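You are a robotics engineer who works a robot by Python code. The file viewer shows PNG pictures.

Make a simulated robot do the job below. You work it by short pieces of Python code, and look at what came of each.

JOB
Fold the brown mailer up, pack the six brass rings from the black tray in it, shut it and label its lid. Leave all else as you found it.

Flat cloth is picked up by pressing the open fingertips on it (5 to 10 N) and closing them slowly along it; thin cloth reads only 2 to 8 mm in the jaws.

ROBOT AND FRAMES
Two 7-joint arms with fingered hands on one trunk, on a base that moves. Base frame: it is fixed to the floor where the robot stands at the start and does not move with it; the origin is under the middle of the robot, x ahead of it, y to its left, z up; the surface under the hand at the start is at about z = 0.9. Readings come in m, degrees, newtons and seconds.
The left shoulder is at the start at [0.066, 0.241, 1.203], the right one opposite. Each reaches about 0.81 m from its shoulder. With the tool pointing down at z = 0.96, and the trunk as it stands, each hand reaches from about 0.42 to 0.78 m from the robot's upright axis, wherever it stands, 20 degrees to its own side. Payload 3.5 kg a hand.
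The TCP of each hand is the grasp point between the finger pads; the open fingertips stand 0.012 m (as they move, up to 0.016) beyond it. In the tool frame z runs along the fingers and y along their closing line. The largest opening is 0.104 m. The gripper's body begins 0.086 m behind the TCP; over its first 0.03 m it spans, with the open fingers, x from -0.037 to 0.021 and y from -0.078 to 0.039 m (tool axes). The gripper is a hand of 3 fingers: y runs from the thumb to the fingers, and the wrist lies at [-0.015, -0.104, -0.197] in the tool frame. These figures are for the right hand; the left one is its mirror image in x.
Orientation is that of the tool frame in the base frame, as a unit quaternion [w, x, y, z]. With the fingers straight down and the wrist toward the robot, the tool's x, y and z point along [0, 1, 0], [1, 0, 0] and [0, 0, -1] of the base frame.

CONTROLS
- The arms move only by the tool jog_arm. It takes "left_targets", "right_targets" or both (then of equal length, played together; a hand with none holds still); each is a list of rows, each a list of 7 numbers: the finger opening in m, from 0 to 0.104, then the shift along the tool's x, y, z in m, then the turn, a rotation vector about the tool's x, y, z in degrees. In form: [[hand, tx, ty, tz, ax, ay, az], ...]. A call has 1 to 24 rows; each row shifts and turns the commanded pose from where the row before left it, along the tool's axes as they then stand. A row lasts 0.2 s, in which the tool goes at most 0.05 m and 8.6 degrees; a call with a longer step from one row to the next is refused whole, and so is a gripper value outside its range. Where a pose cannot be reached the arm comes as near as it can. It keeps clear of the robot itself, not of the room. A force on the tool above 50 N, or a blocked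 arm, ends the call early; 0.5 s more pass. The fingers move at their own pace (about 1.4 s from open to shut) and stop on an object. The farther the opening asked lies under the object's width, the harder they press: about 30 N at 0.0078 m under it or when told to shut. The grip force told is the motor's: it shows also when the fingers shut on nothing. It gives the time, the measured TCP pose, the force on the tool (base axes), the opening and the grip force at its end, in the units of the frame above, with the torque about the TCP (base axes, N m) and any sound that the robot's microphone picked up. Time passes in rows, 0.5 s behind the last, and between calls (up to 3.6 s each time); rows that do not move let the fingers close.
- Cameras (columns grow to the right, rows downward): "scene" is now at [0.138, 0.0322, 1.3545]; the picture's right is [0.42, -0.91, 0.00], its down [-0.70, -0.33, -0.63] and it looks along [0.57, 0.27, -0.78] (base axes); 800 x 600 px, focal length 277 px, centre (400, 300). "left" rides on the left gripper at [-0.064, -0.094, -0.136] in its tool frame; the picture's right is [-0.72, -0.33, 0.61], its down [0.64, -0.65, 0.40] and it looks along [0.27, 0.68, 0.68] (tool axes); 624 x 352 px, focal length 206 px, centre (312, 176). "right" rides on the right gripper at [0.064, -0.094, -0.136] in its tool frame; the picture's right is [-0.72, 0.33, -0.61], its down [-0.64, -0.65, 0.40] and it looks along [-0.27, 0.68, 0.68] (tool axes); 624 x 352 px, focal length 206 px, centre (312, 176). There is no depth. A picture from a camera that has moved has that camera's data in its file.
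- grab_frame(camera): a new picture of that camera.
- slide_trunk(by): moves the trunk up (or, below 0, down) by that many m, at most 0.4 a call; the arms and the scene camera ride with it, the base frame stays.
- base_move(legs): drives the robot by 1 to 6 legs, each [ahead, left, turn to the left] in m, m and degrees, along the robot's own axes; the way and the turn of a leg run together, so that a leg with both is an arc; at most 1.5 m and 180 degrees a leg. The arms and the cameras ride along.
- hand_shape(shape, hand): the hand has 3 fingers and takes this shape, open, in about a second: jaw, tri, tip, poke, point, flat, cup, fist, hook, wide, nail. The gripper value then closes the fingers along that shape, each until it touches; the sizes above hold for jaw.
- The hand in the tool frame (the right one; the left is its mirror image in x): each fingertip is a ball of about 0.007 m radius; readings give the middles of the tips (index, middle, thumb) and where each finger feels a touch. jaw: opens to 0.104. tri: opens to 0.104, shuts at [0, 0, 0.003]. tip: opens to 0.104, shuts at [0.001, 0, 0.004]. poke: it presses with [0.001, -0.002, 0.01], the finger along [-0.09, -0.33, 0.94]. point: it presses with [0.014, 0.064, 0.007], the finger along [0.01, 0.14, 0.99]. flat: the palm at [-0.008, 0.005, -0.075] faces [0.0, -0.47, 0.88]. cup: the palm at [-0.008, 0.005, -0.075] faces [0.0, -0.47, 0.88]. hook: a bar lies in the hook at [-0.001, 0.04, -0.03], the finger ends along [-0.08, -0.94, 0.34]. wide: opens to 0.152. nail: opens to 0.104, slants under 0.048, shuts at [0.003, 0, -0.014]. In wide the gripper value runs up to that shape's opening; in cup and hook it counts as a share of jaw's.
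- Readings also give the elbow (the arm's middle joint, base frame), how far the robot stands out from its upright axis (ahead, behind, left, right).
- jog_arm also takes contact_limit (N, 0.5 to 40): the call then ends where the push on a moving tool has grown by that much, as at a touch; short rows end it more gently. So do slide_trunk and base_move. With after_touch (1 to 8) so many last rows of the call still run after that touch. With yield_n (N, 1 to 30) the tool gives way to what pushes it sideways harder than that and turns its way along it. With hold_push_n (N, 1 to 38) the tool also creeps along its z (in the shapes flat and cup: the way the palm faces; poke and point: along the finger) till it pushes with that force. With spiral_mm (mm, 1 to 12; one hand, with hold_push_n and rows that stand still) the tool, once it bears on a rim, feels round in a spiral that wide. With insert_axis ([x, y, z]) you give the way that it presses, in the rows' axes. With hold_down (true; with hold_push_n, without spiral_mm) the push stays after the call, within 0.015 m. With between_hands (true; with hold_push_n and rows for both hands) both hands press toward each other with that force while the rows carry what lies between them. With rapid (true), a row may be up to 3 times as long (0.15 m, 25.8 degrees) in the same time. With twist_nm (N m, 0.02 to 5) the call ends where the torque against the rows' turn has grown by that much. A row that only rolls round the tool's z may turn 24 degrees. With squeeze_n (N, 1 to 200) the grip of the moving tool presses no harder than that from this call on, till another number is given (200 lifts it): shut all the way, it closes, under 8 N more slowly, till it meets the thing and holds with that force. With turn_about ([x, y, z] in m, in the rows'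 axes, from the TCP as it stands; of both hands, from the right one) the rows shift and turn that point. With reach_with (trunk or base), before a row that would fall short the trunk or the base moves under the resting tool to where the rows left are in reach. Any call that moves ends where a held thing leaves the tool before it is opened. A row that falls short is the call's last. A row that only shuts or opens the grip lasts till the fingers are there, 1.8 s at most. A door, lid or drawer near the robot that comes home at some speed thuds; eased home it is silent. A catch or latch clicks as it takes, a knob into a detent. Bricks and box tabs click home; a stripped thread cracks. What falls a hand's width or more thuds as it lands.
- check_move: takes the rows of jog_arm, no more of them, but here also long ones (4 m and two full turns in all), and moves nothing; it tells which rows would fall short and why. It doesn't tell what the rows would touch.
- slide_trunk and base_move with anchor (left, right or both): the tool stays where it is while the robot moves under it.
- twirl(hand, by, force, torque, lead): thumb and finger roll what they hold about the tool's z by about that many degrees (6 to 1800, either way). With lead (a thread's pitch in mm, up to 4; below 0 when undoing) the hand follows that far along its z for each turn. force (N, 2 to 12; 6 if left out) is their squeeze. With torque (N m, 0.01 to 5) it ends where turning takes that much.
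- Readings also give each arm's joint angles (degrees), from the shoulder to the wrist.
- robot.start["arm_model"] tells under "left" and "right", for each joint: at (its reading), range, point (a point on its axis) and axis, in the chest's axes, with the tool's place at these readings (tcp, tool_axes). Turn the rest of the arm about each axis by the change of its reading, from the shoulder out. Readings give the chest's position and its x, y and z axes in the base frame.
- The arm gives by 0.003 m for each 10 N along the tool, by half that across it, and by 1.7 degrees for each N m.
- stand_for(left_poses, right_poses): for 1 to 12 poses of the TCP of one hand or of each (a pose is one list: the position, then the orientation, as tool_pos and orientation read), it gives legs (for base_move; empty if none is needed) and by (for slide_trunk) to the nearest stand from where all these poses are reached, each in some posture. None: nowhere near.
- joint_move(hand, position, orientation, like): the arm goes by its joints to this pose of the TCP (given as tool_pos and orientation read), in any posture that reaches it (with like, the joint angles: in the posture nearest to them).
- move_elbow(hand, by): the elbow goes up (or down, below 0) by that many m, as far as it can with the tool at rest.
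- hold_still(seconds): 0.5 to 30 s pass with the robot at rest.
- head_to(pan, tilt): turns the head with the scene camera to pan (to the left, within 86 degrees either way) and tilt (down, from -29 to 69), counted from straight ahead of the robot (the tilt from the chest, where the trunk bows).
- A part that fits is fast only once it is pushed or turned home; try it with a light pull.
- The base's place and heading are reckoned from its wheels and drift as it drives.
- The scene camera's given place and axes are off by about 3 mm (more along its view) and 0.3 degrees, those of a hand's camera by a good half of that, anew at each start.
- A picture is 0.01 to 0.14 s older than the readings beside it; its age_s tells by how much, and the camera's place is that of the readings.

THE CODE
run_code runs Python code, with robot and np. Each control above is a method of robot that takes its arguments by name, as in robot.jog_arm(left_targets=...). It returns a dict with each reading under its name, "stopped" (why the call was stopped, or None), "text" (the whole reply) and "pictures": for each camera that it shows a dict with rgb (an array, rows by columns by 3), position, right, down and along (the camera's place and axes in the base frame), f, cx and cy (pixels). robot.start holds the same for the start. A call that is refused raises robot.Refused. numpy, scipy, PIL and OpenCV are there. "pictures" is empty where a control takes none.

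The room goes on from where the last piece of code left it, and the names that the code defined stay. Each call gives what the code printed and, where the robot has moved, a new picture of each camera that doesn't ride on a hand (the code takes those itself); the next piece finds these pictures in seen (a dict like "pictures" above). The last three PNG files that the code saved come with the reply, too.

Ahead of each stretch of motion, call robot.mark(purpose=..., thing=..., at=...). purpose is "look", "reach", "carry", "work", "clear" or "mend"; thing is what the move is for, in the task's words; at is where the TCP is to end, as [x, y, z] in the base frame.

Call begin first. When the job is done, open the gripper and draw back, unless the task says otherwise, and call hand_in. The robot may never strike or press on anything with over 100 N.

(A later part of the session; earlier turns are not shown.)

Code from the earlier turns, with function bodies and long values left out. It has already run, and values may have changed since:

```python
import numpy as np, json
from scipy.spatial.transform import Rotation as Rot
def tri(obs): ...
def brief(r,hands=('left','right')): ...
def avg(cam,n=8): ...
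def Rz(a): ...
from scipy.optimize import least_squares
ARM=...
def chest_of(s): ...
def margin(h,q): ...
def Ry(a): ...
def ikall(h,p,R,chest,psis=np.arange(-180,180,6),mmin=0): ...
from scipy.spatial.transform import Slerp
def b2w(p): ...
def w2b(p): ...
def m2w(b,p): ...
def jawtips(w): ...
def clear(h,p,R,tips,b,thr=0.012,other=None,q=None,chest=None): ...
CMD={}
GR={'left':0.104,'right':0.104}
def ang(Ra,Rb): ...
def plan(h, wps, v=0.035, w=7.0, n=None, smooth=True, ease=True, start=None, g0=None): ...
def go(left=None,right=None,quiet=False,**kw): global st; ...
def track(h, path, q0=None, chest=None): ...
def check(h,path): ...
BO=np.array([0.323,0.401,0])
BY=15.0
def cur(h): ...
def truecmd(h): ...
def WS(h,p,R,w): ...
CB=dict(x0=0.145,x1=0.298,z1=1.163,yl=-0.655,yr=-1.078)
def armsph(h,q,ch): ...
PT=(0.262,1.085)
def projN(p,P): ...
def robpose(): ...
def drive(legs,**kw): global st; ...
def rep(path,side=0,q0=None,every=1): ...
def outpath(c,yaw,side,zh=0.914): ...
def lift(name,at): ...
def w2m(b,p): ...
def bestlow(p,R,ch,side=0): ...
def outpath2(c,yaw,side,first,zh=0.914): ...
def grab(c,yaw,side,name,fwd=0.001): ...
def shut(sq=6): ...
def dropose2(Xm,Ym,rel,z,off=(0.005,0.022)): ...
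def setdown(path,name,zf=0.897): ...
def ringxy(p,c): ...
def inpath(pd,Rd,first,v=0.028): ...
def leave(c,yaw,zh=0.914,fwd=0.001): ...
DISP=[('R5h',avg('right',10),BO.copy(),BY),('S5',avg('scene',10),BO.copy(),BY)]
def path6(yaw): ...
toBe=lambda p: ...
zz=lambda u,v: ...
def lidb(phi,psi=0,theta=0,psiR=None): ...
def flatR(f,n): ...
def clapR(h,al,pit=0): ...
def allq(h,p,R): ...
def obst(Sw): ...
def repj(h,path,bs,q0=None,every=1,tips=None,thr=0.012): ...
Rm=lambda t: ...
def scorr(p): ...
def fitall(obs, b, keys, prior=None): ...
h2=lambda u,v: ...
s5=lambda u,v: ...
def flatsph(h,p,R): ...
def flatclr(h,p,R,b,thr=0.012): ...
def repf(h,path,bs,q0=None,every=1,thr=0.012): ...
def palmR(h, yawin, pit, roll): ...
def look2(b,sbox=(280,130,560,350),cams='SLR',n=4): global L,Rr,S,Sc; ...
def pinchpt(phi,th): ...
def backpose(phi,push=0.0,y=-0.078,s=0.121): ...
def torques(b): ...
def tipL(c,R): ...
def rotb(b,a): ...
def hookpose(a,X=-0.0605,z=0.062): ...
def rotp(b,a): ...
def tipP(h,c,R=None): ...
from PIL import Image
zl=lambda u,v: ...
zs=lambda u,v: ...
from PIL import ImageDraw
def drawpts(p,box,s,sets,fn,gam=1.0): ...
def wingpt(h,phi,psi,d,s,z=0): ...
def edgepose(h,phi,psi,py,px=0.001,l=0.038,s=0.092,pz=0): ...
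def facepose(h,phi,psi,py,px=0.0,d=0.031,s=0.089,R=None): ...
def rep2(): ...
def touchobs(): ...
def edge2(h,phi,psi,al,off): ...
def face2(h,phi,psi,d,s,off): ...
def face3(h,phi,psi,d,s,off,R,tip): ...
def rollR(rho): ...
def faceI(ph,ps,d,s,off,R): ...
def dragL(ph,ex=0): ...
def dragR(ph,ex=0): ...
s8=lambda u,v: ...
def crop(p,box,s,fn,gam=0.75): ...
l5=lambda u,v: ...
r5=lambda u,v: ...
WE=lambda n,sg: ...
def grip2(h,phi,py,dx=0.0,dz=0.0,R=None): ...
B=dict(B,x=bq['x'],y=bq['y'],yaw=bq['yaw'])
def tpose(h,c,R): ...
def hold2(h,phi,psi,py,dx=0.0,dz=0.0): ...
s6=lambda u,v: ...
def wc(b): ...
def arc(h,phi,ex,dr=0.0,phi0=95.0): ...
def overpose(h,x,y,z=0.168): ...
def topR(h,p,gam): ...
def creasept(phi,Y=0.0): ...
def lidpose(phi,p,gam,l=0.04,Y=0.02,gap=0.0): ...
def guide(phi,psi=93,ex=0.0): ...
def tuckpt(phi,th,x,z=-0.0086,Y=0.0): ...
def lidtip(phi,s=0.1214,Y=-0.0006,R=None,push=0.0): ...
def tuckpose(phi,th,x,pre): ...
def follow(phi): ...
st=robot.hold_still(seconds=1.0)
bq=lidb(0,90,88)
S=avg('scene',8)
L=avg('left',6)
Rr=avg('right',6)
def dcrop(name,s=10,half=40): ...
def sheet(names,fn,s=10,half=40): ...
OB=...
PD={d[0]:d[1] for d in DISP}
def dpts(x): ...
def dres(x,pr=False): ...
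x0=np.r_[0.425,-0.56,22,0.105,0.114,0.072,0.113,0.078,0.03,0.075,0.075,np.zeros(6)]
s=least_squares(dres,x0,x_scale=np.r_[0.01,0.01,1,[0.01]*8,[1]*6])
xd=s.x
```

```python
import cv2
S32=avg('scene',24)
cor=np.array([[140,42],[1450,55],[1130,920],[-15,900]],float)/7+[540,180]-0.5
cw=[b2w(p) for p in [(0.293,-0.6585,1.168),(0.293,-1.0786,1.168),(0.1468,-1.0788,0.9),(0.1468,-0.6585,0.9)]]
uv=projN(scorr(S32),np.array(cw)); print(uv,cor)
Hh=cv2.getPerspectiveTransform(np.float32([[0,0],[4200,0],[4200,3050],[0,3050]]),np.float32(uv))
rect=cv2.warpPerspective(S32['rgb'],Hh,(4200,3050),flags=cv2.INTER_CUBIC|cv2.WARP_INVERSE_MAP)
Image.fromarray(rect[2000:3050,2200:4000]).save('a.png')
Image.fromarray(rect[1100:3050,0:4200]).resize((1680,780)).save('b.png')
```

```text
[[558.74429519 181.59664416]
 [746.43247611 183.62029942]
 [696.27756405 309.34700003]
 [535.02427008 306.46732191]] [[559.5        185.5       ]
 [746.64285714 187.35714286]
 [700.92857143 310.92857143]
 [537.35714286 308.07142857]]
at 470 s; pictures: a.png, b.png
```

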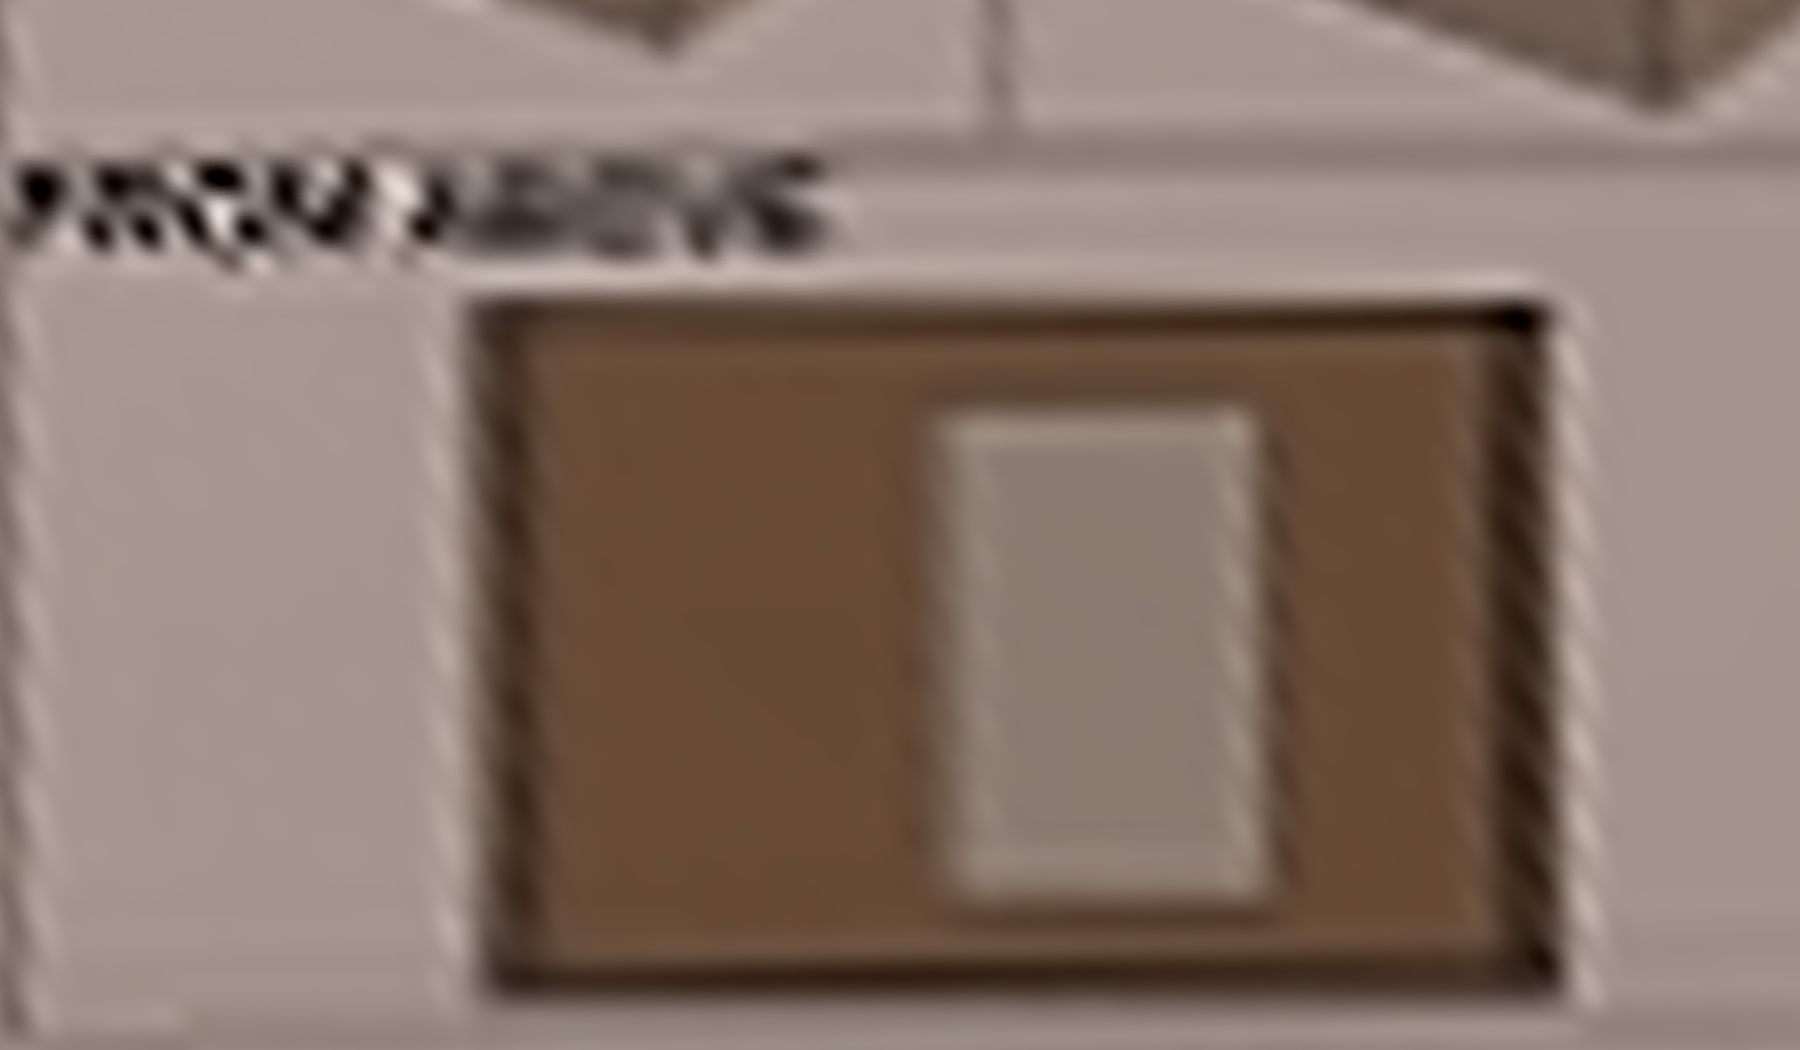

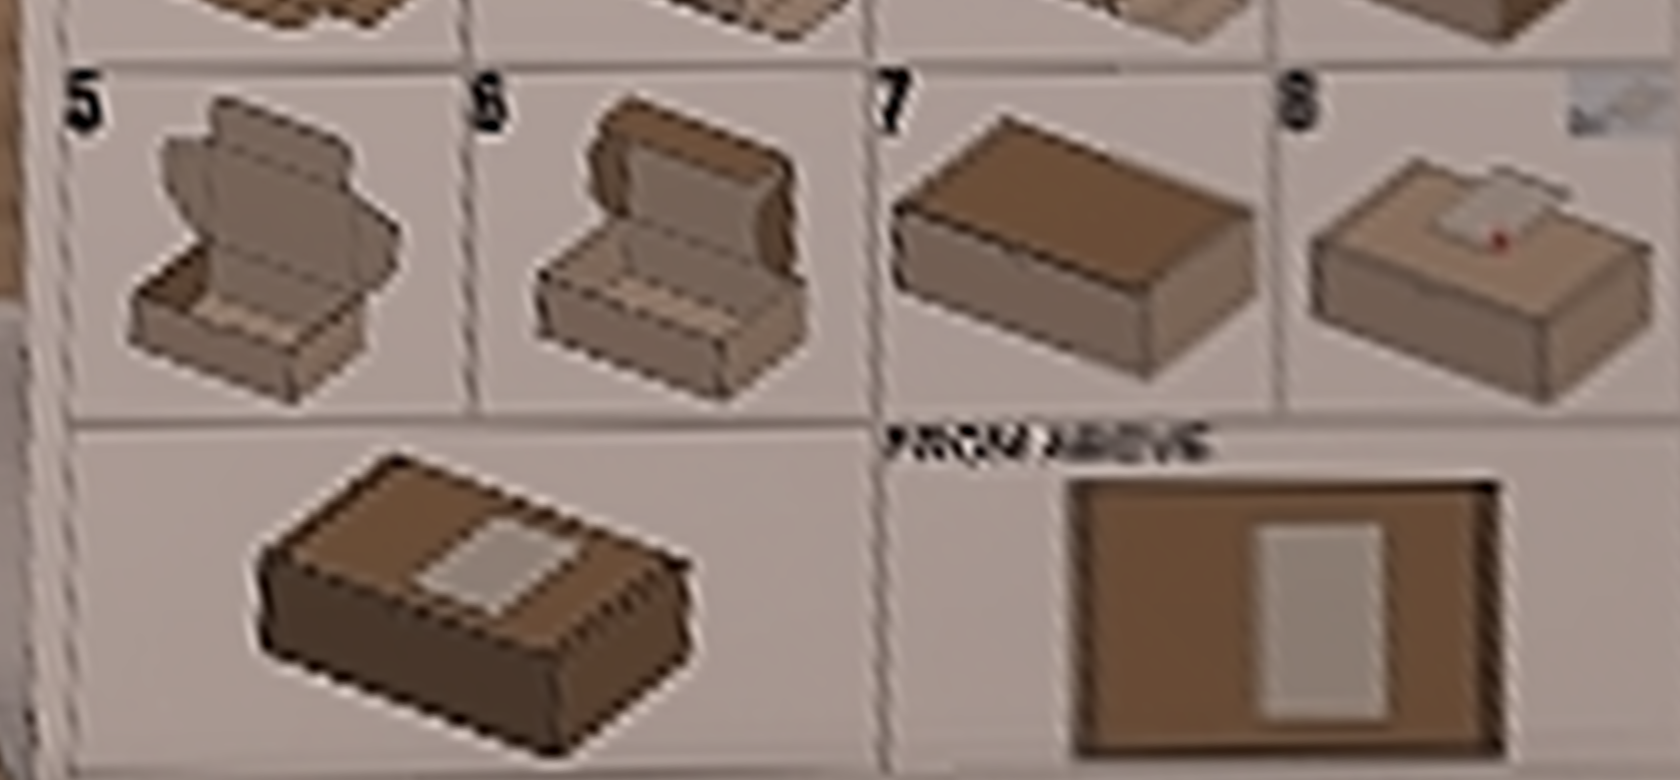

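```python
W=Image.new('RGB',(1600,1200))
W.paste(Image.fromarray(PD['Sfront']['rgb']).crop((500,170,760,330)).resize((800,492),Image.BICUBIC),(0,0))
W.paste(Image.fromarray(S32['rgb']).crop((500,170,760,330)).resize((800,492),Image.BICUBIC),(800,0))
W.paste(Image.fromarray(PD['Lnow']['rgb']).crop((320,0,480,80)).resize((1280,640),Image.BICUBIC),(0,520))
W.save('a.png')
im=Image.new('RGB',(1248,1408)); im.paste(Image.fromarray(PD['Ltop2']['rgb']).resize((1248,704),Image.BICUBIC),(0,0)); im.paste(Image.fromarray(PD['Rclap']['rgb']).resize((1248,704),Image.BICUBIC),(0,704)); im.save('b.png')
print(CB,PT)
```

```text
{'x0': 0.145, 'x1': 0.293, 'z1': 1.168, 'yl': -0.655, 'yr': -1.078} (0.262, 1.085)
at 470 s; pictures: a.png, b.png
```

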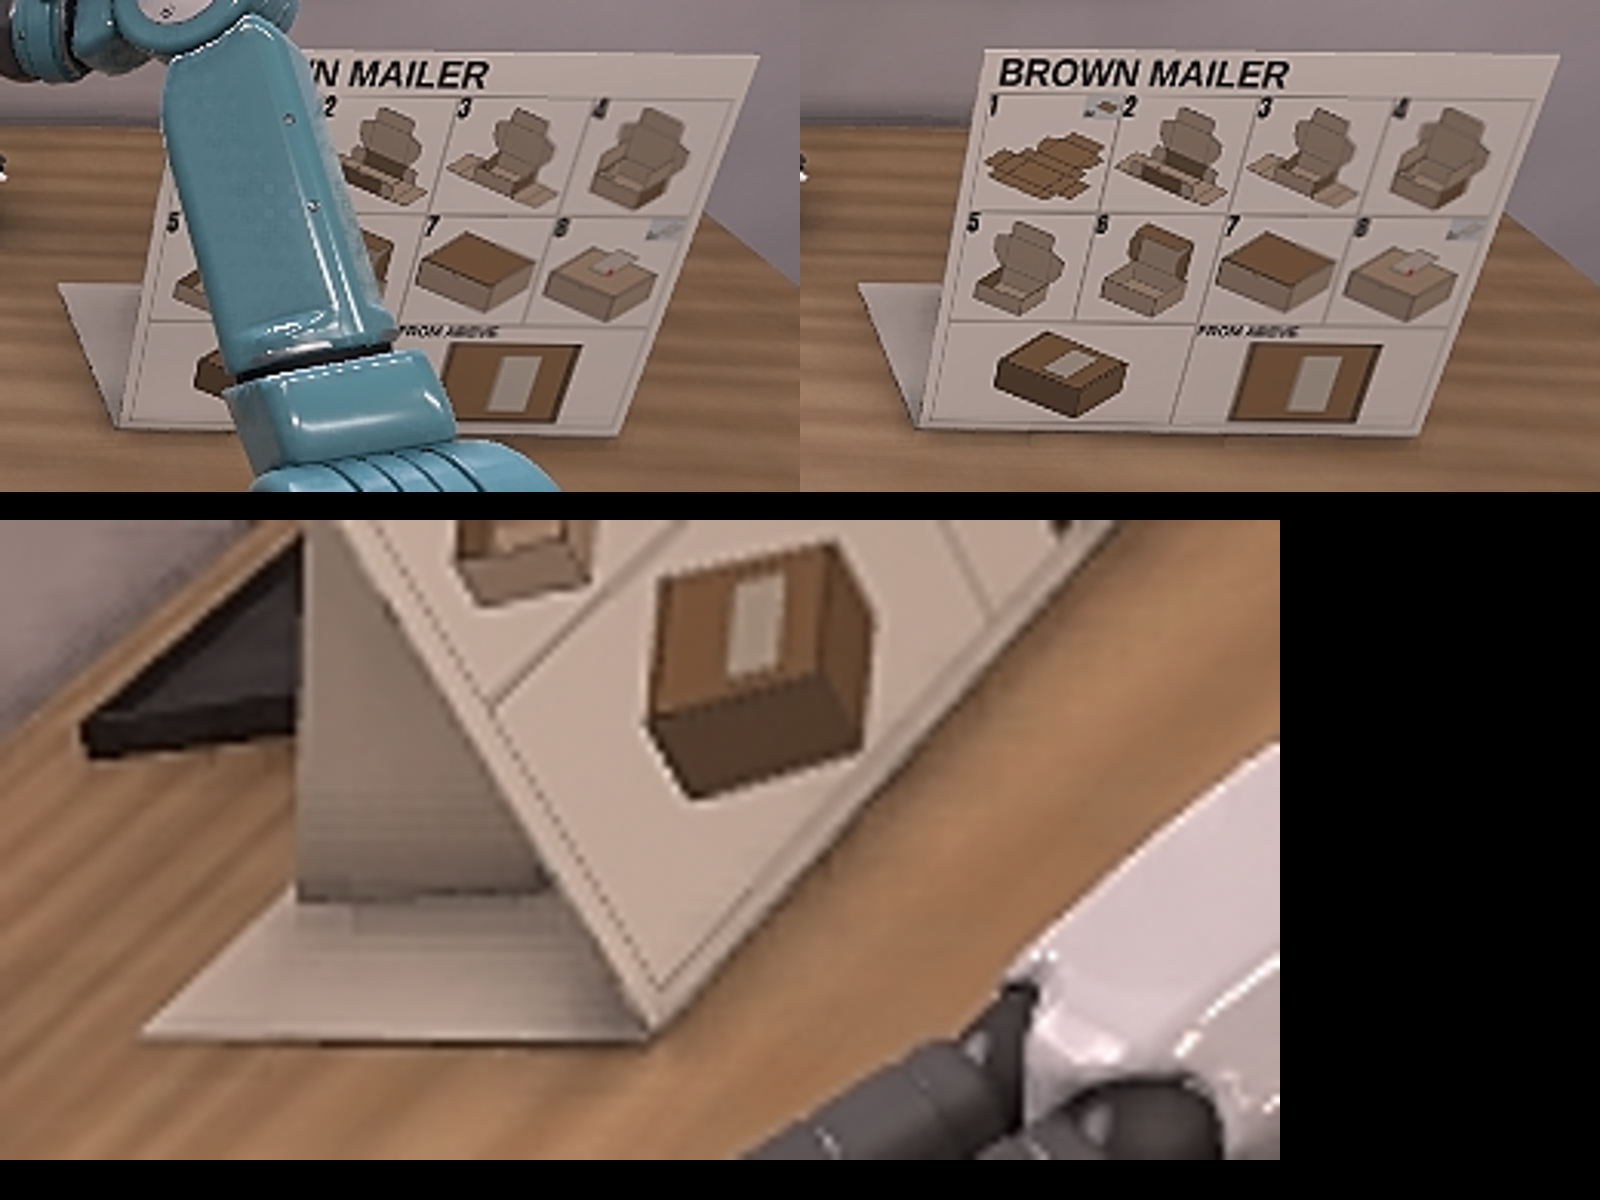

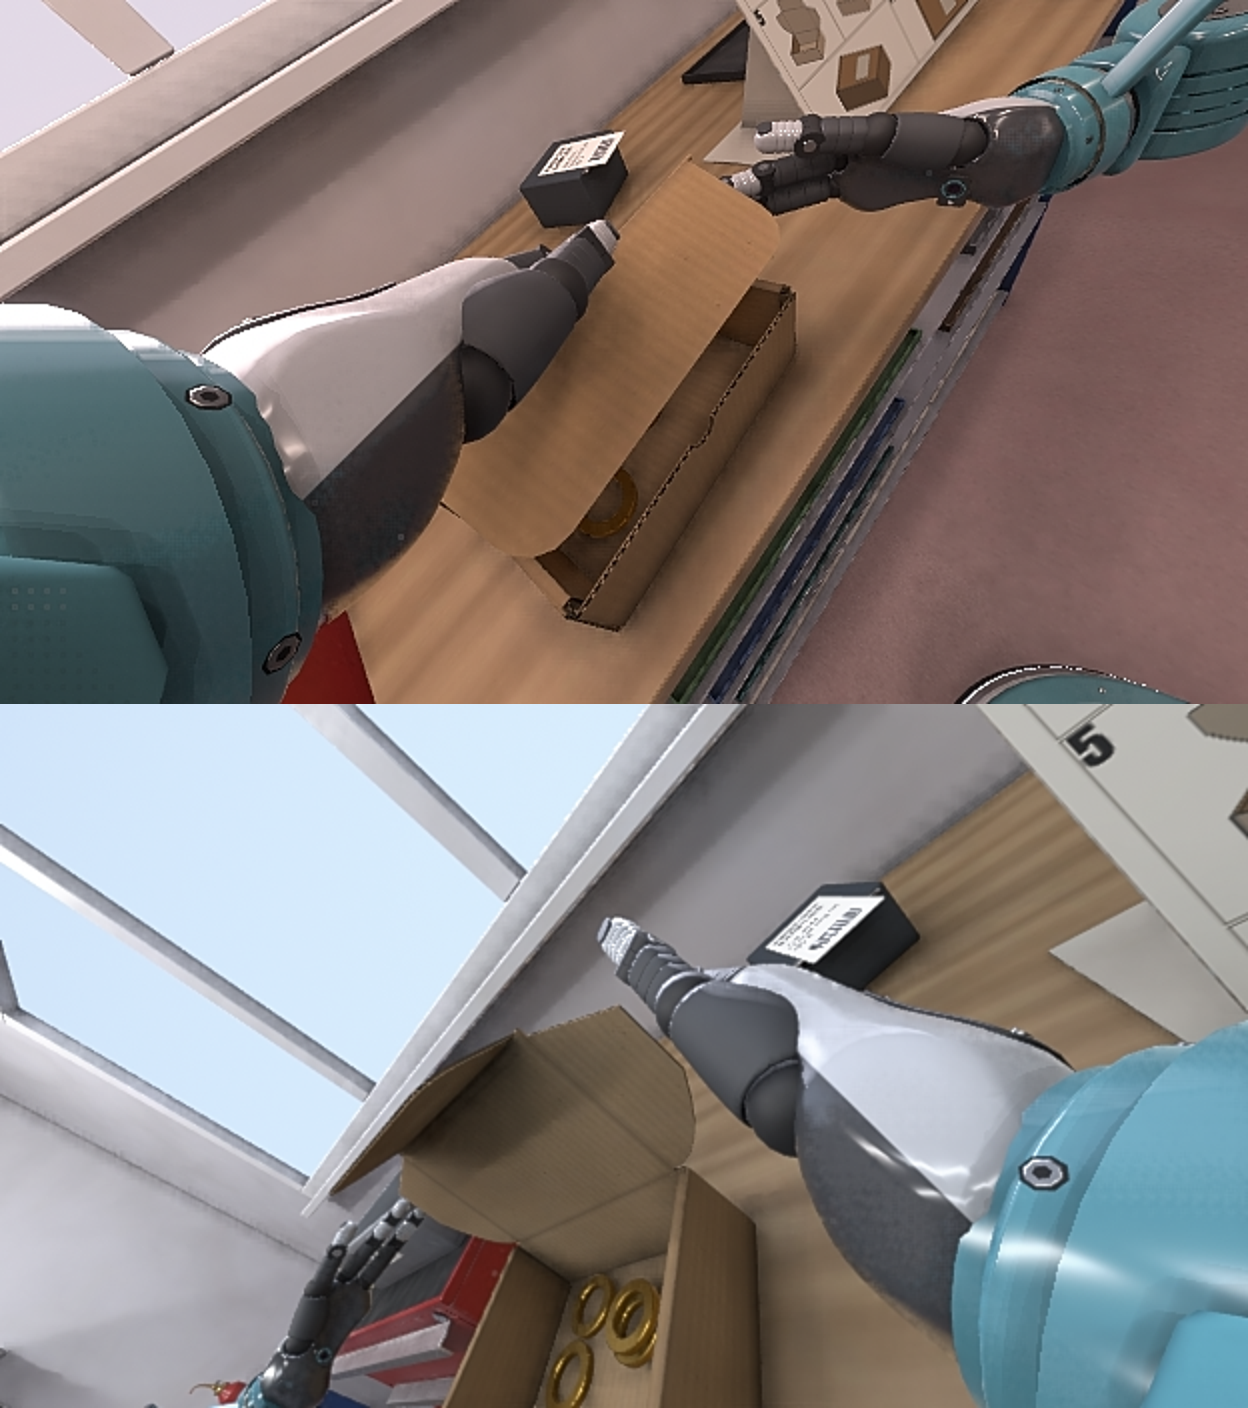

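```python
Sc=scorr(S32)
for obs in ([(PD['Lnow'],401.4,63.3),(Sc,537.8,308.6)],[(PD['Lnow'],337.3,63.7),(Sc,518.4,261.5),(PD['Rclap'],523.5,123.5)]):
    X,r=tri(obs); print(np.round(w2b(X),4),r)
CB['yl']=-0.66
DY=xd[2]; Do=np.array([xd[0],xd[1],0.9]); RDb=Rz(DY)
def d2w(p): return b2w(Do+RDb@np.array(p,float))
def w2d(p): return RDb.T@(w2b(p)-Do)
def jawR(yaw_w,tau,delta=0,roll=0):
    # z along heading yaw_w tilted tau below the horizontal, fingers on top; then turned by delta about the jaw axis (left +)
    t=np.radians(tau); z=np.array([np.cos(t),0,-np.sin(t)]); y=np.array([np.sin(t),0,np.cos(t)]); x=np.cross(y,z)
    return Rz(yaw_w)@np.array([x,y,z]).T@Ry(delta)@Rz(roll)
ch=chest_of(st); o,hd=robpose()
def chest_at(dx=0,dy=0,dth=0,dz=0):
    Rr_=Rz(dth); return (o+Rz(hd)@np.array([dx,dy,dz])+Rr_@(ch[0]-o),Rr_@ch[1])
def best(h,p,R,c,lim=3):
    s=ikall(h,p,R,c,np.arange(0,100,6),2)
    s=sorted(s,key=lambda y:-min(y[2],25)-0.2*min(abs(y[1][5]),25))[:lim]
    return [(int(a),np.round(q).astype(int).tolist(),round(m)) for a,q,m in s]
pg=d2w([-0.02,0,0.074]); print(w2b(pg))
for tau in (28,35):
  for de in (-25,-18,-12):
    R=jawR(BY+DY,tau,de)
    Sw=WS('right',pg,R,0.03); ob=obst(Sw)
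    print('tau',tau,'de',de,'wrist',np.round(w2b(pg+R@[-0.015,-0.104,-0.197]),3),{k:round(v,3) for k,v in ob.items() if k in('card','bench')},clear('right',pg,R,jawtips(0.03),bq,0.03))
    for dx in (0,0.03,0.06,0.1):
        print('    ',dx,best('right',pg,R,chest_at(dx),2))
print(ARM['right']['rng'])
```

```text
[ 0.1358 -0.6613  0.9029] [array([-0.4, -0.3]), array([0. , 0.4])]
[ 0.3222 -0.6589  0.9028] [array([-0.3, -0.5]), array([-0.6,  0.8]), array([ 0.7, -1.2])]
[ 0.39352767 -0.56612115  0.974     ]
tau 28 de -25 wrist [ 0.171 -0.581  0.969] {'card': 0.026, 'bench': 0.011} []
     0 []
     0.03 []
     0.06 []
     0.1 []
tau 28 de -18 wrist [ 0.174 -0.605  0.972] {'card': 0.003, 'bench': 0.017} []
     0 []
     0.03 []
     0.06 []
     0.1 []
tau 28 de -12 wrist [ 0.178 -0.625  0.974] {'card': -0.017, 'bench': 0.021} []
     0 []
     0.03 []
     0.06 []
     0.1 []
tau 35 de -25 wrist [ 0.172 -0.581  0.995] {'card': 0.029, 'bench': 0.028} []
     0 []
     0.03 []
     0.06 []
     0.1 [(48, [48, 17, -43, 36, 61, 25, -32], 34), (54, [49, 18, -49, 36, -112, -27, 146], 26)]
tau 35 de -18 wrist [ 0.175 -0.604  0.999] {'card': 0.007, 'bench': 0.036} []
     0 []
     0.03 []
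     0.06 []
     0.1 [(60, [52, 20, -54, 33, 56, 26, -13], 31), (66, [53, 21, -60, 33, 64, 28, -15], 31)]
tau 35 de -12 wrist [ 0.18  -0.624  1.001] {'card': -0.013, 'bench': 0.038} []
     0 []
     0.03 []
     0.06 []
     0.1 [(0, [49, 8, 7, 27, 132, -29, -141], 25), (0, [49, 8, 7, 27, -48, 29, 39], 25)]
[[ -66.  170.]
 [ -23.  147.]
 [-147.  147.]
 [   2.  144.]
 [-164.  164.]
 [-115.  115.]
 [-172.  172.]]
at 470 s; pictures: none, as the robot has not moved
```

```python
PM=np.array([0,-0.0005,0.0035])   # pinch middle in the tool frame
TAU,DE=35,-27
Rg=jawR(BY+DY,TAU,DE); pg=d2w([-0.0165,0.004,0.0738])-Rg@PM
print(w2b(pg),np.round(w2b(pg+Rg@[-0.015,-0.104,-0.197]),3),{k:round(v,3) for k,v in obst(WS('right',pg,Rg,0.03)).items()})
def scan(h,p,R,c,psis=range(0,90,12)):
    out=[]
    for a,q,m in ikall(h,p,R,c,np.array(list(psis)),8):
        if abs(q[4])>120: continue
        ob=obst(armsph(h,q,c)); out.append((int(a),np.round(q).astype(int).tolist(),round(m),round(ob['card'],3)))
    return out
for dx,dy,dth in [(0.125,0,0),(0.125,0.06,0),(0.125,0.06,8),(0.14,0.1,0),(0.11,0.05,12)]:
    print(dx,dy,dth)
    for x in scan('right',pg,Rg,chest_at(dx,dy,dth)): print('    ',x)
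print('place')
Rp=jawR(B['yaw'],TAU,DE); pp=m2w(B,[-0.042,-0.0157,0.097])-Rp@PM
for dx,dy,dth in [(0,0.06,0),(0,0.12,0),(0,0.18,0),(-0.03,0.15,-10)]:
    print(dx,dy,dth)
    for x in scan('right',pp,Rp,chest_at(dx,dy,dth)): print('    ',x)
print(clear('right',pp,Rp,jawtips(0.0),bq,0.03))
```

```text
[ 0.39256966 -0.56047871  0.97599829] [ 0.17  -0.569  0.995] {'card': 0.042, 'prop': 0.112, 'sill': 0.192, 'wall': 0.25, 'disp': -0.002, 'chest': 0.485, 'tote': 0.555, 'bench': 0.027}
0.125 0 0
     (0, [34, 2, 4, 52, -16, 13, 1], 25, 0.061)
     (12, [34, 7, -7, 52, 18, 13, -23], 30, 0.062)
     (24, [36, 12, -18, 52, 47, 16, -42], 35, 0.062)
     (36, [38, 17, -30, 52, -113, -20, 129], 40, 0.062)
     (36, [38, 17, -30, 52, 67, 20, -51], 40, 0.062)
     (48, [41, 21, -42, 52, -99, -26, 125], 44, 0.062)
     (48, [41, 21, -42, 52, 81, 26, -55], 44, 0.062)
     (60, [45, 24, -54, 52, -88, -31, 124], 47, 0.062)
     (60, [45, 24, -54, 52, 92, 31, -56], 47, 0.062)
     (72, [50, 27, -67, 52, -78, -36, 125], 47, 0.062)
     (72, [50, 27, -67, 52, 102, 36, -55], 50, 0.062)
     (84, [55, 28, -81, 52, -69, -42, 128], 44, 0.062)
     (84, [55, 28, -81, 52, 111, 42, -52], 50, 0.062)
0.125 0.06 0
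     (0, [36, 7, 9, 48, -38, 18, 23], 30, 0.061)
     (12, [36, 11, -2, 48, -11, 16, 7], 34, 0.061)
     (24, [37, 16, -13, 48, 17, 16, -12], 39, 0.062)
     (36, [38, 20, -25, 48, 42, 18, -27], 43, 0.062)
     (48, [41, 24, -37, 48, -118, -22, 145], 27, 0.062)
     (48, [41, 24, -37, 48, 62, 22, -35], 46, 0.062)
     (60, [44, 28, -49, 48, -104, -27, 140], 32, 0.062)
     (60, [44, 28, -49, 48, 76, 27, -40], 46, 0.062)
     (72, [49, 31, -62, 48, -92, -32, 139], 33, 0.062)
     (72, [49, 31, -62, 48, 88, 32, -41], 46, 0.062)
     (84, [54, 32, -76, 48, -81, -37, 140], 32, 0.062)
     (84, [54, 32, -76, 48, 99, 37, -40], 46, 0.062)
0.125 0.06 8
     (0, [27, 10, 19, 61, -54, 15, 40], 33, 0.061)
     (12, [25, 16, 9, 61, -22, 11, 18], 39, 0.061)
     (24, [25, 21, -2, 61, 20, 11, -15], 44, 0.062)
     (36, [26, 27, -13, 61, 53, 15, -37], 50, 0.062)
     (48, [28, 33, -24, 61, -108, -21, 133], 39, 0.062)
     (48, [28, 33, -24, 61, 72, 21, -47], 56, 0.062)
     (60, [32, 38, -37, 61, -95, -27, 130], 42, 0.062)
     (60, [32, 38, -37, 61, 85, 27, -50], 59, 0.062)
     (72, [37, 42, -51, 61, -85, -33, 130], 42, 0.062)
     (72, [37, 42, -51, 61, 95, 33, -50], 59, 0.062)
     (84, [44, 45, -66, 61, -76, -39, 132], 40, 0.062)
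     (84, [44, 45, -66, 61, 104, 39, -48], 59, 0.062)
0.14 0.1 0
     (0, [34, 10, 14, 50, -50, 21, 36], 33, 0.061)
     (12, [34, 14, 3, 50, -28, 17, 23], 37, 0.061)
     (24, [34, 19, -8, 50, 0, 16, 5], 42, 0.062)
     (36, [35, 24, -20, 50, 28, 17, -12], 47, 0.062)
     (48, [37, 28, -32, 50, 50, 21, -25], 48, 0.062)
     (60, [41, 32, -44, 50, -112, -25, 148], 24, 0.062)
     (60, [41, 32, -44, 50, 68, 25, -32], 48, 0.062)
     (72, [45, 35, -58, 50, -99, -30, 145], 27, 0.062)
     (72, [45, 35, -58, 50, 81, 30, -35], 48, 0.062)
     (84, [51, 37, -72, 50, -88, -35, 145], 27, 0.062)
     (84, [51, 37, -72, 50, 92, 35, -35], 48, 0.062)
0.11 0.05 12
     (0, [26, 11, 22, 62, -53, 15, 39], 34, 0.061)
     (12, [24, 17, 12, 62, -19, 11, 15], 40, 0.061)
     (24, [23, 23, 2, 62, 25, 11, -19], 46, 0.062)
     (36, [24, 29, -9, 62, 56, 15, -41], 52, 0.062)
     (48, [25, 34, -20, 62, -106, -21, 131], 41, 0.062)
     (48, [25, 34, -20, 62, 74, 21, -49], 57, 0.062)
     (60, [29, 40, -33, 62, -93, -27, 128], 44, 0.062)
     (60, [29, 40, -33, 62, 87, 27, -52], 60, 0.062)
     (72, [34, 44, -47, 62, -83, -34, 129], 43, 0.062)
     (72, [34, 44, -47, 62, 97, 34, -51], 60, 0.062)
     (84, [41, 48, -62, 62, -75, -40, 131], 41, 0.062)
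     (84, [41, 48, -62, 62, 105, 40, -49], 59, 0.062)
place
0 0.06 0
     (0, [11, -8, -38, 86, -93, -57, 70], 15, 0.477)
     (0, [11, -8, -38, 86, 87, 57, -110], 15, 0.477)
     (12, [16, -2, -46, 86, -85, -65, 70], 21, 0.467)
     (12, [16, -2, -46, 86, 95, 65, -110], 21, 0.467)
     (24, [22, 3, -55, 86, -77, -74, 71], 26, 0.445)
     (24, [22, 3, -55, 86, 103, 74, -109], 26, 0.445)
     (36, [29, 7, -65, 86, -69, -82, 74], 30, 0.419)
     (36, [29, 7, -65, 86, 111, 82, -106], 30, 0.419)
     (48, [36, 9, -75, 86, -61, -90, 77], 25, 0.395)
     (48, [36, 9, -75, 86, 119, 90, -103], 25, 0.395)
     (60, [44, 11, -85, 86, -52, -97, 82], 18, 0.377)
     (72, [52, 11, -96, 86, -43, -103, 88], 12, 0.367)
0 0.12 0
     (0, [6, -3, -30, 95, -91, -49, 68], 20, 0.48)
     (0, [6, -3, -30, 95, 89, 49, -112], 20, 0.48)
     (12, [11, 4, -39, 95, -83, -58, 68], 27, 0.476)
     (12, [11, 4, -39, 95, 97, 58, -112], 27, 0.477)
     (24, [17, 10, -48, 95, -76, -67, 70], 33, 0.465)
     (24, [17, 10, -48, 95, 104, 67, -110], 33, 0.465)
     (36, [24, 15, -58, 95, -70, -76, 73], 38, 0.442)
     (36, [24, 15, -58, 95, 110, 76, -107], 38, 0.442)
     (48, [31, 19, -69, 95, -62, -84, 77], 31, 0.417)
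     (48, [31, 19, -69, 95, 118, 84, -103], 31, 0.417)
     (60, [40, 21, -80, 95, -55, -92, 81], 23, 0.395)
     (72, [49, 22, -92, 95, -46, -99, 87], 16, 0.381)
     (84, [58, 20, -104, 95, -37, -105, 94], 10, 0.375)
0 0.18 0
     (0, [2, -1, -21, 101, -88, -40, 66], 22, 0.48)
     (0, [2, -1, -21, 101, 92, 40, -114], 22, 0.48)
     (12, [6, 7, -29, 101, -81, -49, 67], 30, 0.48)
     (12, [6, 7, -29, 101, 99, 49, -113], 30, 0.48)
     (24, [11, 15, -38, 101, -76, -59, 70], 38, 0.477)
     (24, [11, 15, -38, 101, 104, 59, -110], 38, 0.477)
     (36, [17, 21, -48, 101, -70, -68, 73], 43, 0.467)
     (36, [17, 21, -48, 101, 110, 68, -107], 43, 0.467)
     (48, [25, 26, -60, 101, -64, -77, 77], 38, 0.446)
     (48, [25, 26, -60, 101, 116, 77, -103], 38, 0.446)
     (60, [34, 30, -72, 101, -57, -85, 82], 30, 0.425)
     (72, [44, 32, -85, 101, -50, -93, 87], 22, 0.408)
     (84, [55, 31, -99, 101, -42, -100, 94], 15, 0.398)
-0.03 0.15 -10
     (0, [15, -9, -30, 82, -92, -40, 71], 14, 0.48)
     (0, [15, -9, -30, 82, 88, 40, -109], 14, 0.48)
     (12, [19, -3, -39, 82, -84, -48, 72], 20, 0.48)
     (12, [19, -3, -39, 82, 96, 48, -108], 20, 0.48)
     (24, [24, 3, -49, 82, -76, -56, 74], 26, 0.479)
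     (24, [24, 3, -49, 82, 104, 56, -106], 26, 0.479)
     (36, [30, 7, -58, 82, -69, -64, 76], 30, 0.474)
     (36, [30, 7, -58, 82, 111, 64, -104], 30, 0.474)
     (48, [37, 11, -69, 82, -61, -72, 80], 34, 0.466)
     (48, [37, 11, -69, 82, 119, 72, -100], 34, 0.466)
     (60, [45, 13, -80, 82, -54, -78, 85], 36, 0.454)
     (72, [52, 13, -91, 82, -46, -85, 90], 30, 0.445)
     (84, [60, 13, -102, 82, -37, -90, 96], 25, 0.44)
['thumb-front:2', 'fing-lid:14', 'thumb-lid:-6', 'thumb-tuck:-4']
at 470 s; pictures: none, as the robot has not moved
```

```python
print(truecmd('right'),truecmd('left'))
p0,R0=CMD['right']; q0=np.array(st['right_joint angles'])
s_=ikall('right',p0,R0,ch,np.arange(0,120,2),2); print(min(s_,key=lambda y:np.linalg.norm(y[1]-q0)))
print('tcp',np.round(w2b(p0),3),'z',np.round(Rz(-BY)@R0[:,2],2),'y',np.round(Rz(-BY)@R0[:,1],2),'ang',ang(R0,Rg))
print('shape change clearance',clear('right',p0,R0,jawtips(0.104),bq,0.05))
def rep3(h,path,c=None,q0=None,shift=np.zeros(3),every=1,thr=0.025,b=None):
    c=c or ch; qq=track(h,path,q0=np.array(st[h+'_joint angles'] if q0 is None else q0,float),chest=c)
    for i,(x,q) in enumerate(zip(path,qq)):
        if i%every and i!=len(path)-1: continue
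        if q is None: print(i,'unreachable'); continue
        ob=obst(np.vstack([armsph(h,q,c),WS(h,x[0],x[1],x[2])])); ks=sorted(ob,key=ob.get)[:2]
        print(i,np.round(w2b(x[0]),3),np.round(q).astype(int).tolist(),int(margin(h,q)),{k:round(ob[k],3) for k in ks},clear(h,x[0],x[1],jawtips(x[2])*([-1,1,1] if h=='left' else 1),b or bq,thr,None,q,c))
    return qq
for tau0,de0 in ((35,-27),(25,-27),(20,-15)):
    Rpre=jawR(BY+DY,tau0,de0); ppre=b2w([0.15,-0.535,1.03])
    path=plan('right',[(b2w([-0.03,-0.49,1.02]),Slerp([0,1],Rot.from_matrix([R0,Rpre]))(0.4).as_matrix(),0.07),(ppre,Rpre,0.04)])
    print(tau0,de0); qq=rep3('right',path); check('right',path)
```

```text
[-0.00115315 -0.00047278  0.00058345] [-0.00099166 -0.00066798  0.00097966]
(np.int64(58), array([ 14.96276115,  47.20789921, -40.23159221, 128.89615538,
        32.90892727, -47.69988783,  19.28388953]), np.float64(15.103844618323137))
tcp [-0.07  -0.409  0.963] z [ 0.15  0.25 -0.96] y [0.72 0.63 0.28] ang 59.888580166477176
shape change clearance []
35 -27
0 [-0.068 -0.425  0.975] [12, 50, -38, 132, 29, -46, 22] 12 {'bench': 0.083, 'card': 0.313} []
1 [-0.06  -0.454  0.996] [6, 54, -32, 136, 22, -44, 27] 8 {'bench': 0.105, 'card': 0.29} []
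2 [-0.048 -0.477  1.012] [0, 54, -25, 138, 15, -42, 30] 6 {'bench': 0.113, 'card': 0.27} []
3 [-0.03 -0.49  1.02] [-2, 52, -22, 137, 7, -41, 32] 7 {'bench': 0.105, 'card': 0.252} []
4 [-0.006 -0.498  1.023] [-3, 46, -21, 134, -1, -39, 32] 10 {'bench': 0.096, 'card': 0.232} []
5 [ 0.022 -0.507  1.026] [-1, 40, -21, 129, -9, -37, 33] 14 {'bench': 0.092, 'card': 0.21} []
6 [ 0.055 -0.515  1.028] [1, 35, -20, 123, -18, -33, 36] 21 {'bench': 0.094, 'card': 0.186} []
7 [ 0.091 -0.524  1.029] [4, 26, -18, 115, -26, -28, 36] 29 {'bench': 0.093, 'card': 0.16} []
8 [ 0.131 -0.532  1.03 ] [7, 16, -13, 105, -36, -19, 36] 39 {'bench': 0.091, 'card': 0.134} []
9 [ 0.15  -0.535  1.03 ] [10, 11, -10, 99, -43, -15, 39] 34 {'bench': 0.084, 'card': 0.124} []
check right every row is in reach
right fingertips at the last pose, as now bent (base frame): [[0.569, -0.049, 1.118], [0.584, -0.065, 1.13], [0.523, -0.04, 1.09]]
25 -27
0 [-0.068 -0.423  0.974] [12, 50, -38, 132, 29, -46, 22] 12 {'bench': 0.082, 'card': 0.315} []
1 [-0.062 -0.449  0.992] [6, 54, -32, 135, 21, -42, 27] 8 {'bench': 0.103, 'card': 0.295} []
2 [-0.053 -0.471  1.008] [-1, 54, -25, 137, 14, -39, 30] 6 {'bench': 0.113, 'card': 0.277} []
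3 [-0.038 -0.486  1.018] [-6, 51, -20, 137, 7, -36, 32] 7 {'bench': 0.107, 'card': 0.26} []
4 [-0.019 -0.494  1.022] [-8, 46, -18, 134, -2, -34, 33] 9 {'bench': 0.097, 'card': 0.244} []
5 [ 0.004 -0.501  1.024] [-8, 37, -16, 130, -7, -30, 30] 13 {'bench': 0.09, 'card': 0.226} []
6 [ 0.031 -0.509  1.027] [-7, 30, -13, 125, -14, -24, 28] 19 {'bench': 0.09, 'card': 0.205} []
7 [ 0.062 -0.517  1.028] [-5, 22, -11, 118, -22, -18, 29] 25 {'bench': 0.088, 'card': 0.182} []
8 [ 0.095 -0.525  1.029] [-1, 12, -6, 109, -28, -9, 27] 34 {'bench': 0.087, 'card': 0.157} []
9 [ 0.132 -0.532  1.03 ] [5, 0, 1, 98, -42, 3, 31] 23 {'bench': 0.074, 'card': 0.133} []
10 [ 0.15  -0.535  1.03 ] [8, -4, 5, 93, -32, 8, 17] 18 {'bench': 0.06, 'card': 0.124} []
check right every row is in reach
right fingertips at the last pose, as now bent (base frame): [[0.557, -0.059, 1.124], [0.57, -0.077, 1.136], [0.515, -0.046, 1.091]]
20 -15
0 [-0.068 -0.423  0.974] [11, 50, -37, 131, 30, -45, 21] 12 {'bench': 0.082, 'card': 0.315} []
1 [-0.062 -0.449  0.992] [4, 53, -30, 134, 25, -39, 24] 9 {'bench': 0.103, 'card': 0.296} []
2 [-0.053 -0.471  1.008] [-4, 53, -21, 135, 21, -34, 24] 8 {'bench': 0.111, 'card': 0.278} []
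3 [-0.038 -0.486  1.018] [-9, 50, -15, 134, 17, -29, 23] 9 {'bench': 0.105, 'card': 0.261} []
4 [-0.019 -0.494  1.022] [-11, 44, -13, 131, 13, -24, 21] 12 {'bench': 0.095, 'card': 0.245} []
5 [ 0.004 -0.501  1.024] [-10, 39, -12, 127, 8, -19, 21] 17 {'bench': 0.089, 'card': 0.227} []
6 [ 0.031 -0.509  1.027] [-8, 33, -11, 121, 2, -13, 22] 22 {'bench': 0.088, 'card': 0.206} []
7 [ 0.062 -0.517  1.028] [-5, 26, -9, 114, 9, -6, 9] 30 {'bench': 0.086, 'card': 0.182} []
8 [ 0.095 -0.525  1.029] [0, 21, -8, 105, 13, 2, 1] 39 {'bench': 0.085, 'card': 0.157} []
9 [ 0.132 -0.532  1.03 ] [6, 16, -7, 94, 7, 11, 3] 38 {'bench': 0.074, 'card': 0.133} []
10 [ 0.15  -0.535  1.03 ] [10, 13, -7, 88, 5, 15, 3] 36 {'bench': 0.059, 'card': 0.124} []
check right every row is in reach
right fingertips at the last pose, as now bent (base frame): [[0.55, -0.069, 1.127], [0.567, -0.086, 1.137], [0.507, -0.061, 1.095]]
at 470 s; pictures: scene
```

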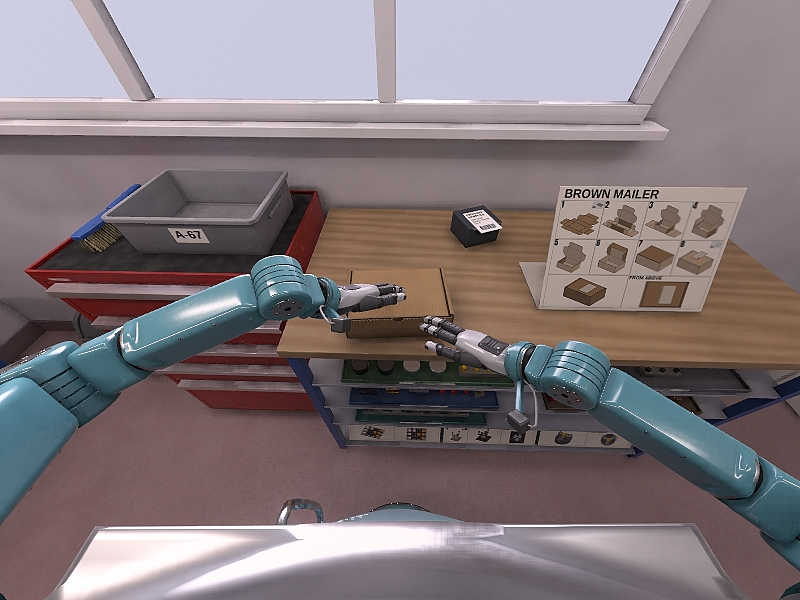

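```python
ppre=b2w([0.17,-0.548,1.015])
def stage1():
    p0,R0=CMD['right']
    return plan('right',[(b2w([0.0,-0.492,1.012]),Slerp([0,1],Rot.from_matrix([R0,Rg]))(0.42).as_matrix(),0.07),(ppre,Rg,0.04)])
path=stage1(); qq=rep3('right',path,thr=0.04)
# left arm riding along with the drive
c1=chest_at(0.13); sh=Rz(hd)@[0.13,0,0]; pl,Rl=cur('left')
print({k:round(v,3) for k,v in obst(np.vstack([armsph('left',np.array(st['left_joint angles']),c1),flatsph('left',pl+sh,Rl)[0]])).items()})
for f in (0,0.33,0.66,1): print(flatclr('left',pl+sh*f,Rl,bq,0.04))
```

```text
0 [-0.062 -0.424  0.973] [13, 50, -38, 131, 29, -46, 22] 13 {'bench': 0.08, 'card': 0.31} []
1 [-0.047 -0.451  0.991] [8, 51, -31, 133, 25, -44, 23] 11 {'bench': 0.099, 'card': 0.283} []
2 [-0.028 -0.475  1.005] [4, 51, -26, 133, 19, -42, 26] 10 {'bench': 0.094, 'card': 0.257} []
3 [-0.004 -0.49   1.012] [2, 48, -23, 131, 11, -40, 27] 12 {'bench': 0.086, 'card': 0.233} []
4 [ 0.023 -0.5    1.013] [2, 43, -22, 127, 3, -37, 27] 16 {'bench': 0.08, 'card': 0.211} []
5 [ 0.053 -0.509  1.014] [3, 37, -21, 122, -5, -33, 28] 22 {'bench': 0.08, 'card': 0.187} []
6 [ 0.084 -0.52   1.014] [4, 29, -17, 115, -11, -28, 26] 28 {'bench': 0.081, 'card': 0.162} []
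7 [ 0.118 -0.531  1.015] [6, 21, -14, 107, -19, -21, 25] 36 {'bench': 0.079, 'card': 0.137} []
8 [ 0.153 -0.543  1.015] [10, 11, -7, 97, -27, -12, 24] 34 {'bench': 0.076, 'card': 0.113} []
9 [ 0.17  -0.548  1.015] [12, 7, -4, 92, -34, -7, 26] 29 {'bench': 0.067, 'card': 0.103} []
{'card': 0.356, 'prop': 0.412, 'sill': 0.354, 'wall': 0.45, 'disp': 0.213, 'chest': 0.186, 'tote': 0.241, 'bench': 0.116}
['fing-lid:37']
['fing-lid:37']
['fing-lid:37']
['fing-back:37', 'fing-lid:37']
at 470 s; pictures: none, as the robot has not moved
```

```python
robot.mark(purpose='reach',thing='label',at=[float(v) for v in pg])
st=robot.hand_shape(shape='jaw',hand='right'); GR['right']=0.104; print(truecmd('right'))
path=stage1(); check('right',path)
r=go(right=path)
print(st['chest position'])
```

```text
[-0.00103568 -0.00061673  0.00098167]
check right every row is in reach
right fingertips at the last pose, as now bent (base frame): [[0.599, -0.071, 1.061], [0.607, -0.085, 1.066], [0.552, -0.11, 0.967]]
t 473.9 stopped None
  right [0.5741, -0.098, 1.0142] [0.376, 0.459, 0.738, 0.321] F [0.6, -0.4, -0.7] w 0.041 gf 0.0 q [12.4, 6.6, -3.6, 92.0, -31.8, -7.1, 23.2] elb [0.1069, -0.2833, 1.0116]
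   right joints allow a turn about the tool's z of : [10.0, -100.0]
   stops so far : 1, the hardest at 50 N
   err mm right [ 0.8  0.2 -0.8] 0.2
[-0.0734, -0.0586, 1.3051]
at 474 s; pictures: scene
```

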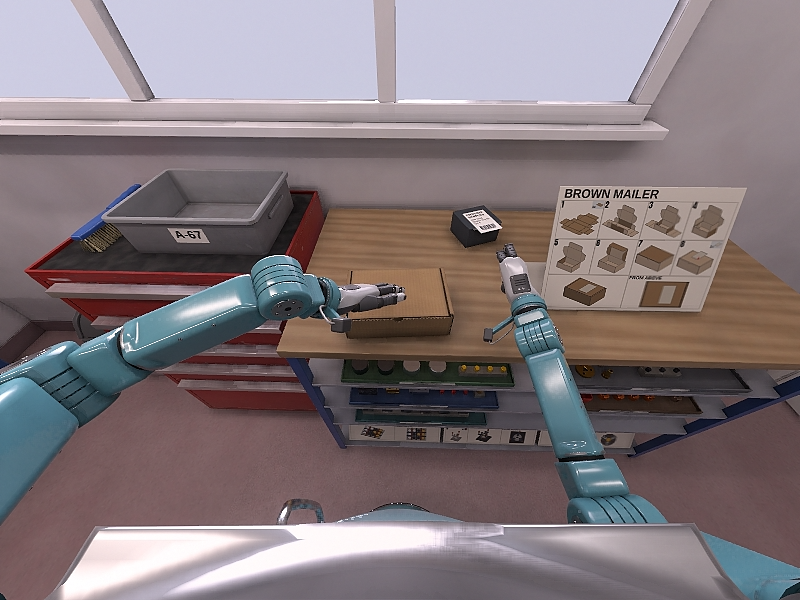

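```python
RA=avg('right',6); SA=avg('scene',6); DISP.append(('RA',RA,BO.copy(),BY))
def dispdraw(p,fn,box=None,s=2):
    P=dpts(xd); drawpts(p,box or (0,0,p['rgb'].shape[1],p['rgb'].shape[0]),s,[(np.array([b2w(v) for k,v in P.items() if k[0]=='l']),(255,0,0)),(np.array([b2w(v) for k,v in P.items() if k[0]!='l']),(0,255,0))],fn)
dispdraw(RA,'a.png')
robot.mark(purpose='reach',thing='label',at=[float(v) for v in pg])
r=drive([[0.13,0,0]])
print(truecmd('right'),truecmd('left')); ch=chest_of(st); brief(st)
RB2=avg('right',6); LB2=avg('left',6); SB2=avg('scene',8)
dispdraw(RB2,'b.png'); dispdraw(LB2,'c.png')
```

```text
t 475.5 stopped None stand [-0.316 -0.305  1.37 ] None [0.647, 0.24, 0.474, 0.324]
[-0.001309    0.00062863  0.00022004] [-0.00070436 -0.00067886  0.00070693]
t 475.5 stopped None
  left [0.4284, 0.1662, 1.0113] [0.107, 0.749, 0.644, -0.112] F [0.2, 0.1, -0.5] w 0.0958 gf 0.0 q [54.6, 37.4, -65.0, 114.8, 48.8, -62.0, 47.5] elb [0.1301, 0.4463, 1.1509]
  right [0.7015, -0.0518, 1.0149] [0.375, 0.46, 0.738, 0.32] F [-0.2, -0.3, 0.4] w 0.0404 gf 0.1 q [12.4, 6.6, -3.6, 92.0, -31.8, -7.2, 23.2] elb [0.2358, -0.2381, 1.0143]
   stops so far : 1, the hardest at 50 N
at 475 s; pictures: scene, a.png, b.png, c.png
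```

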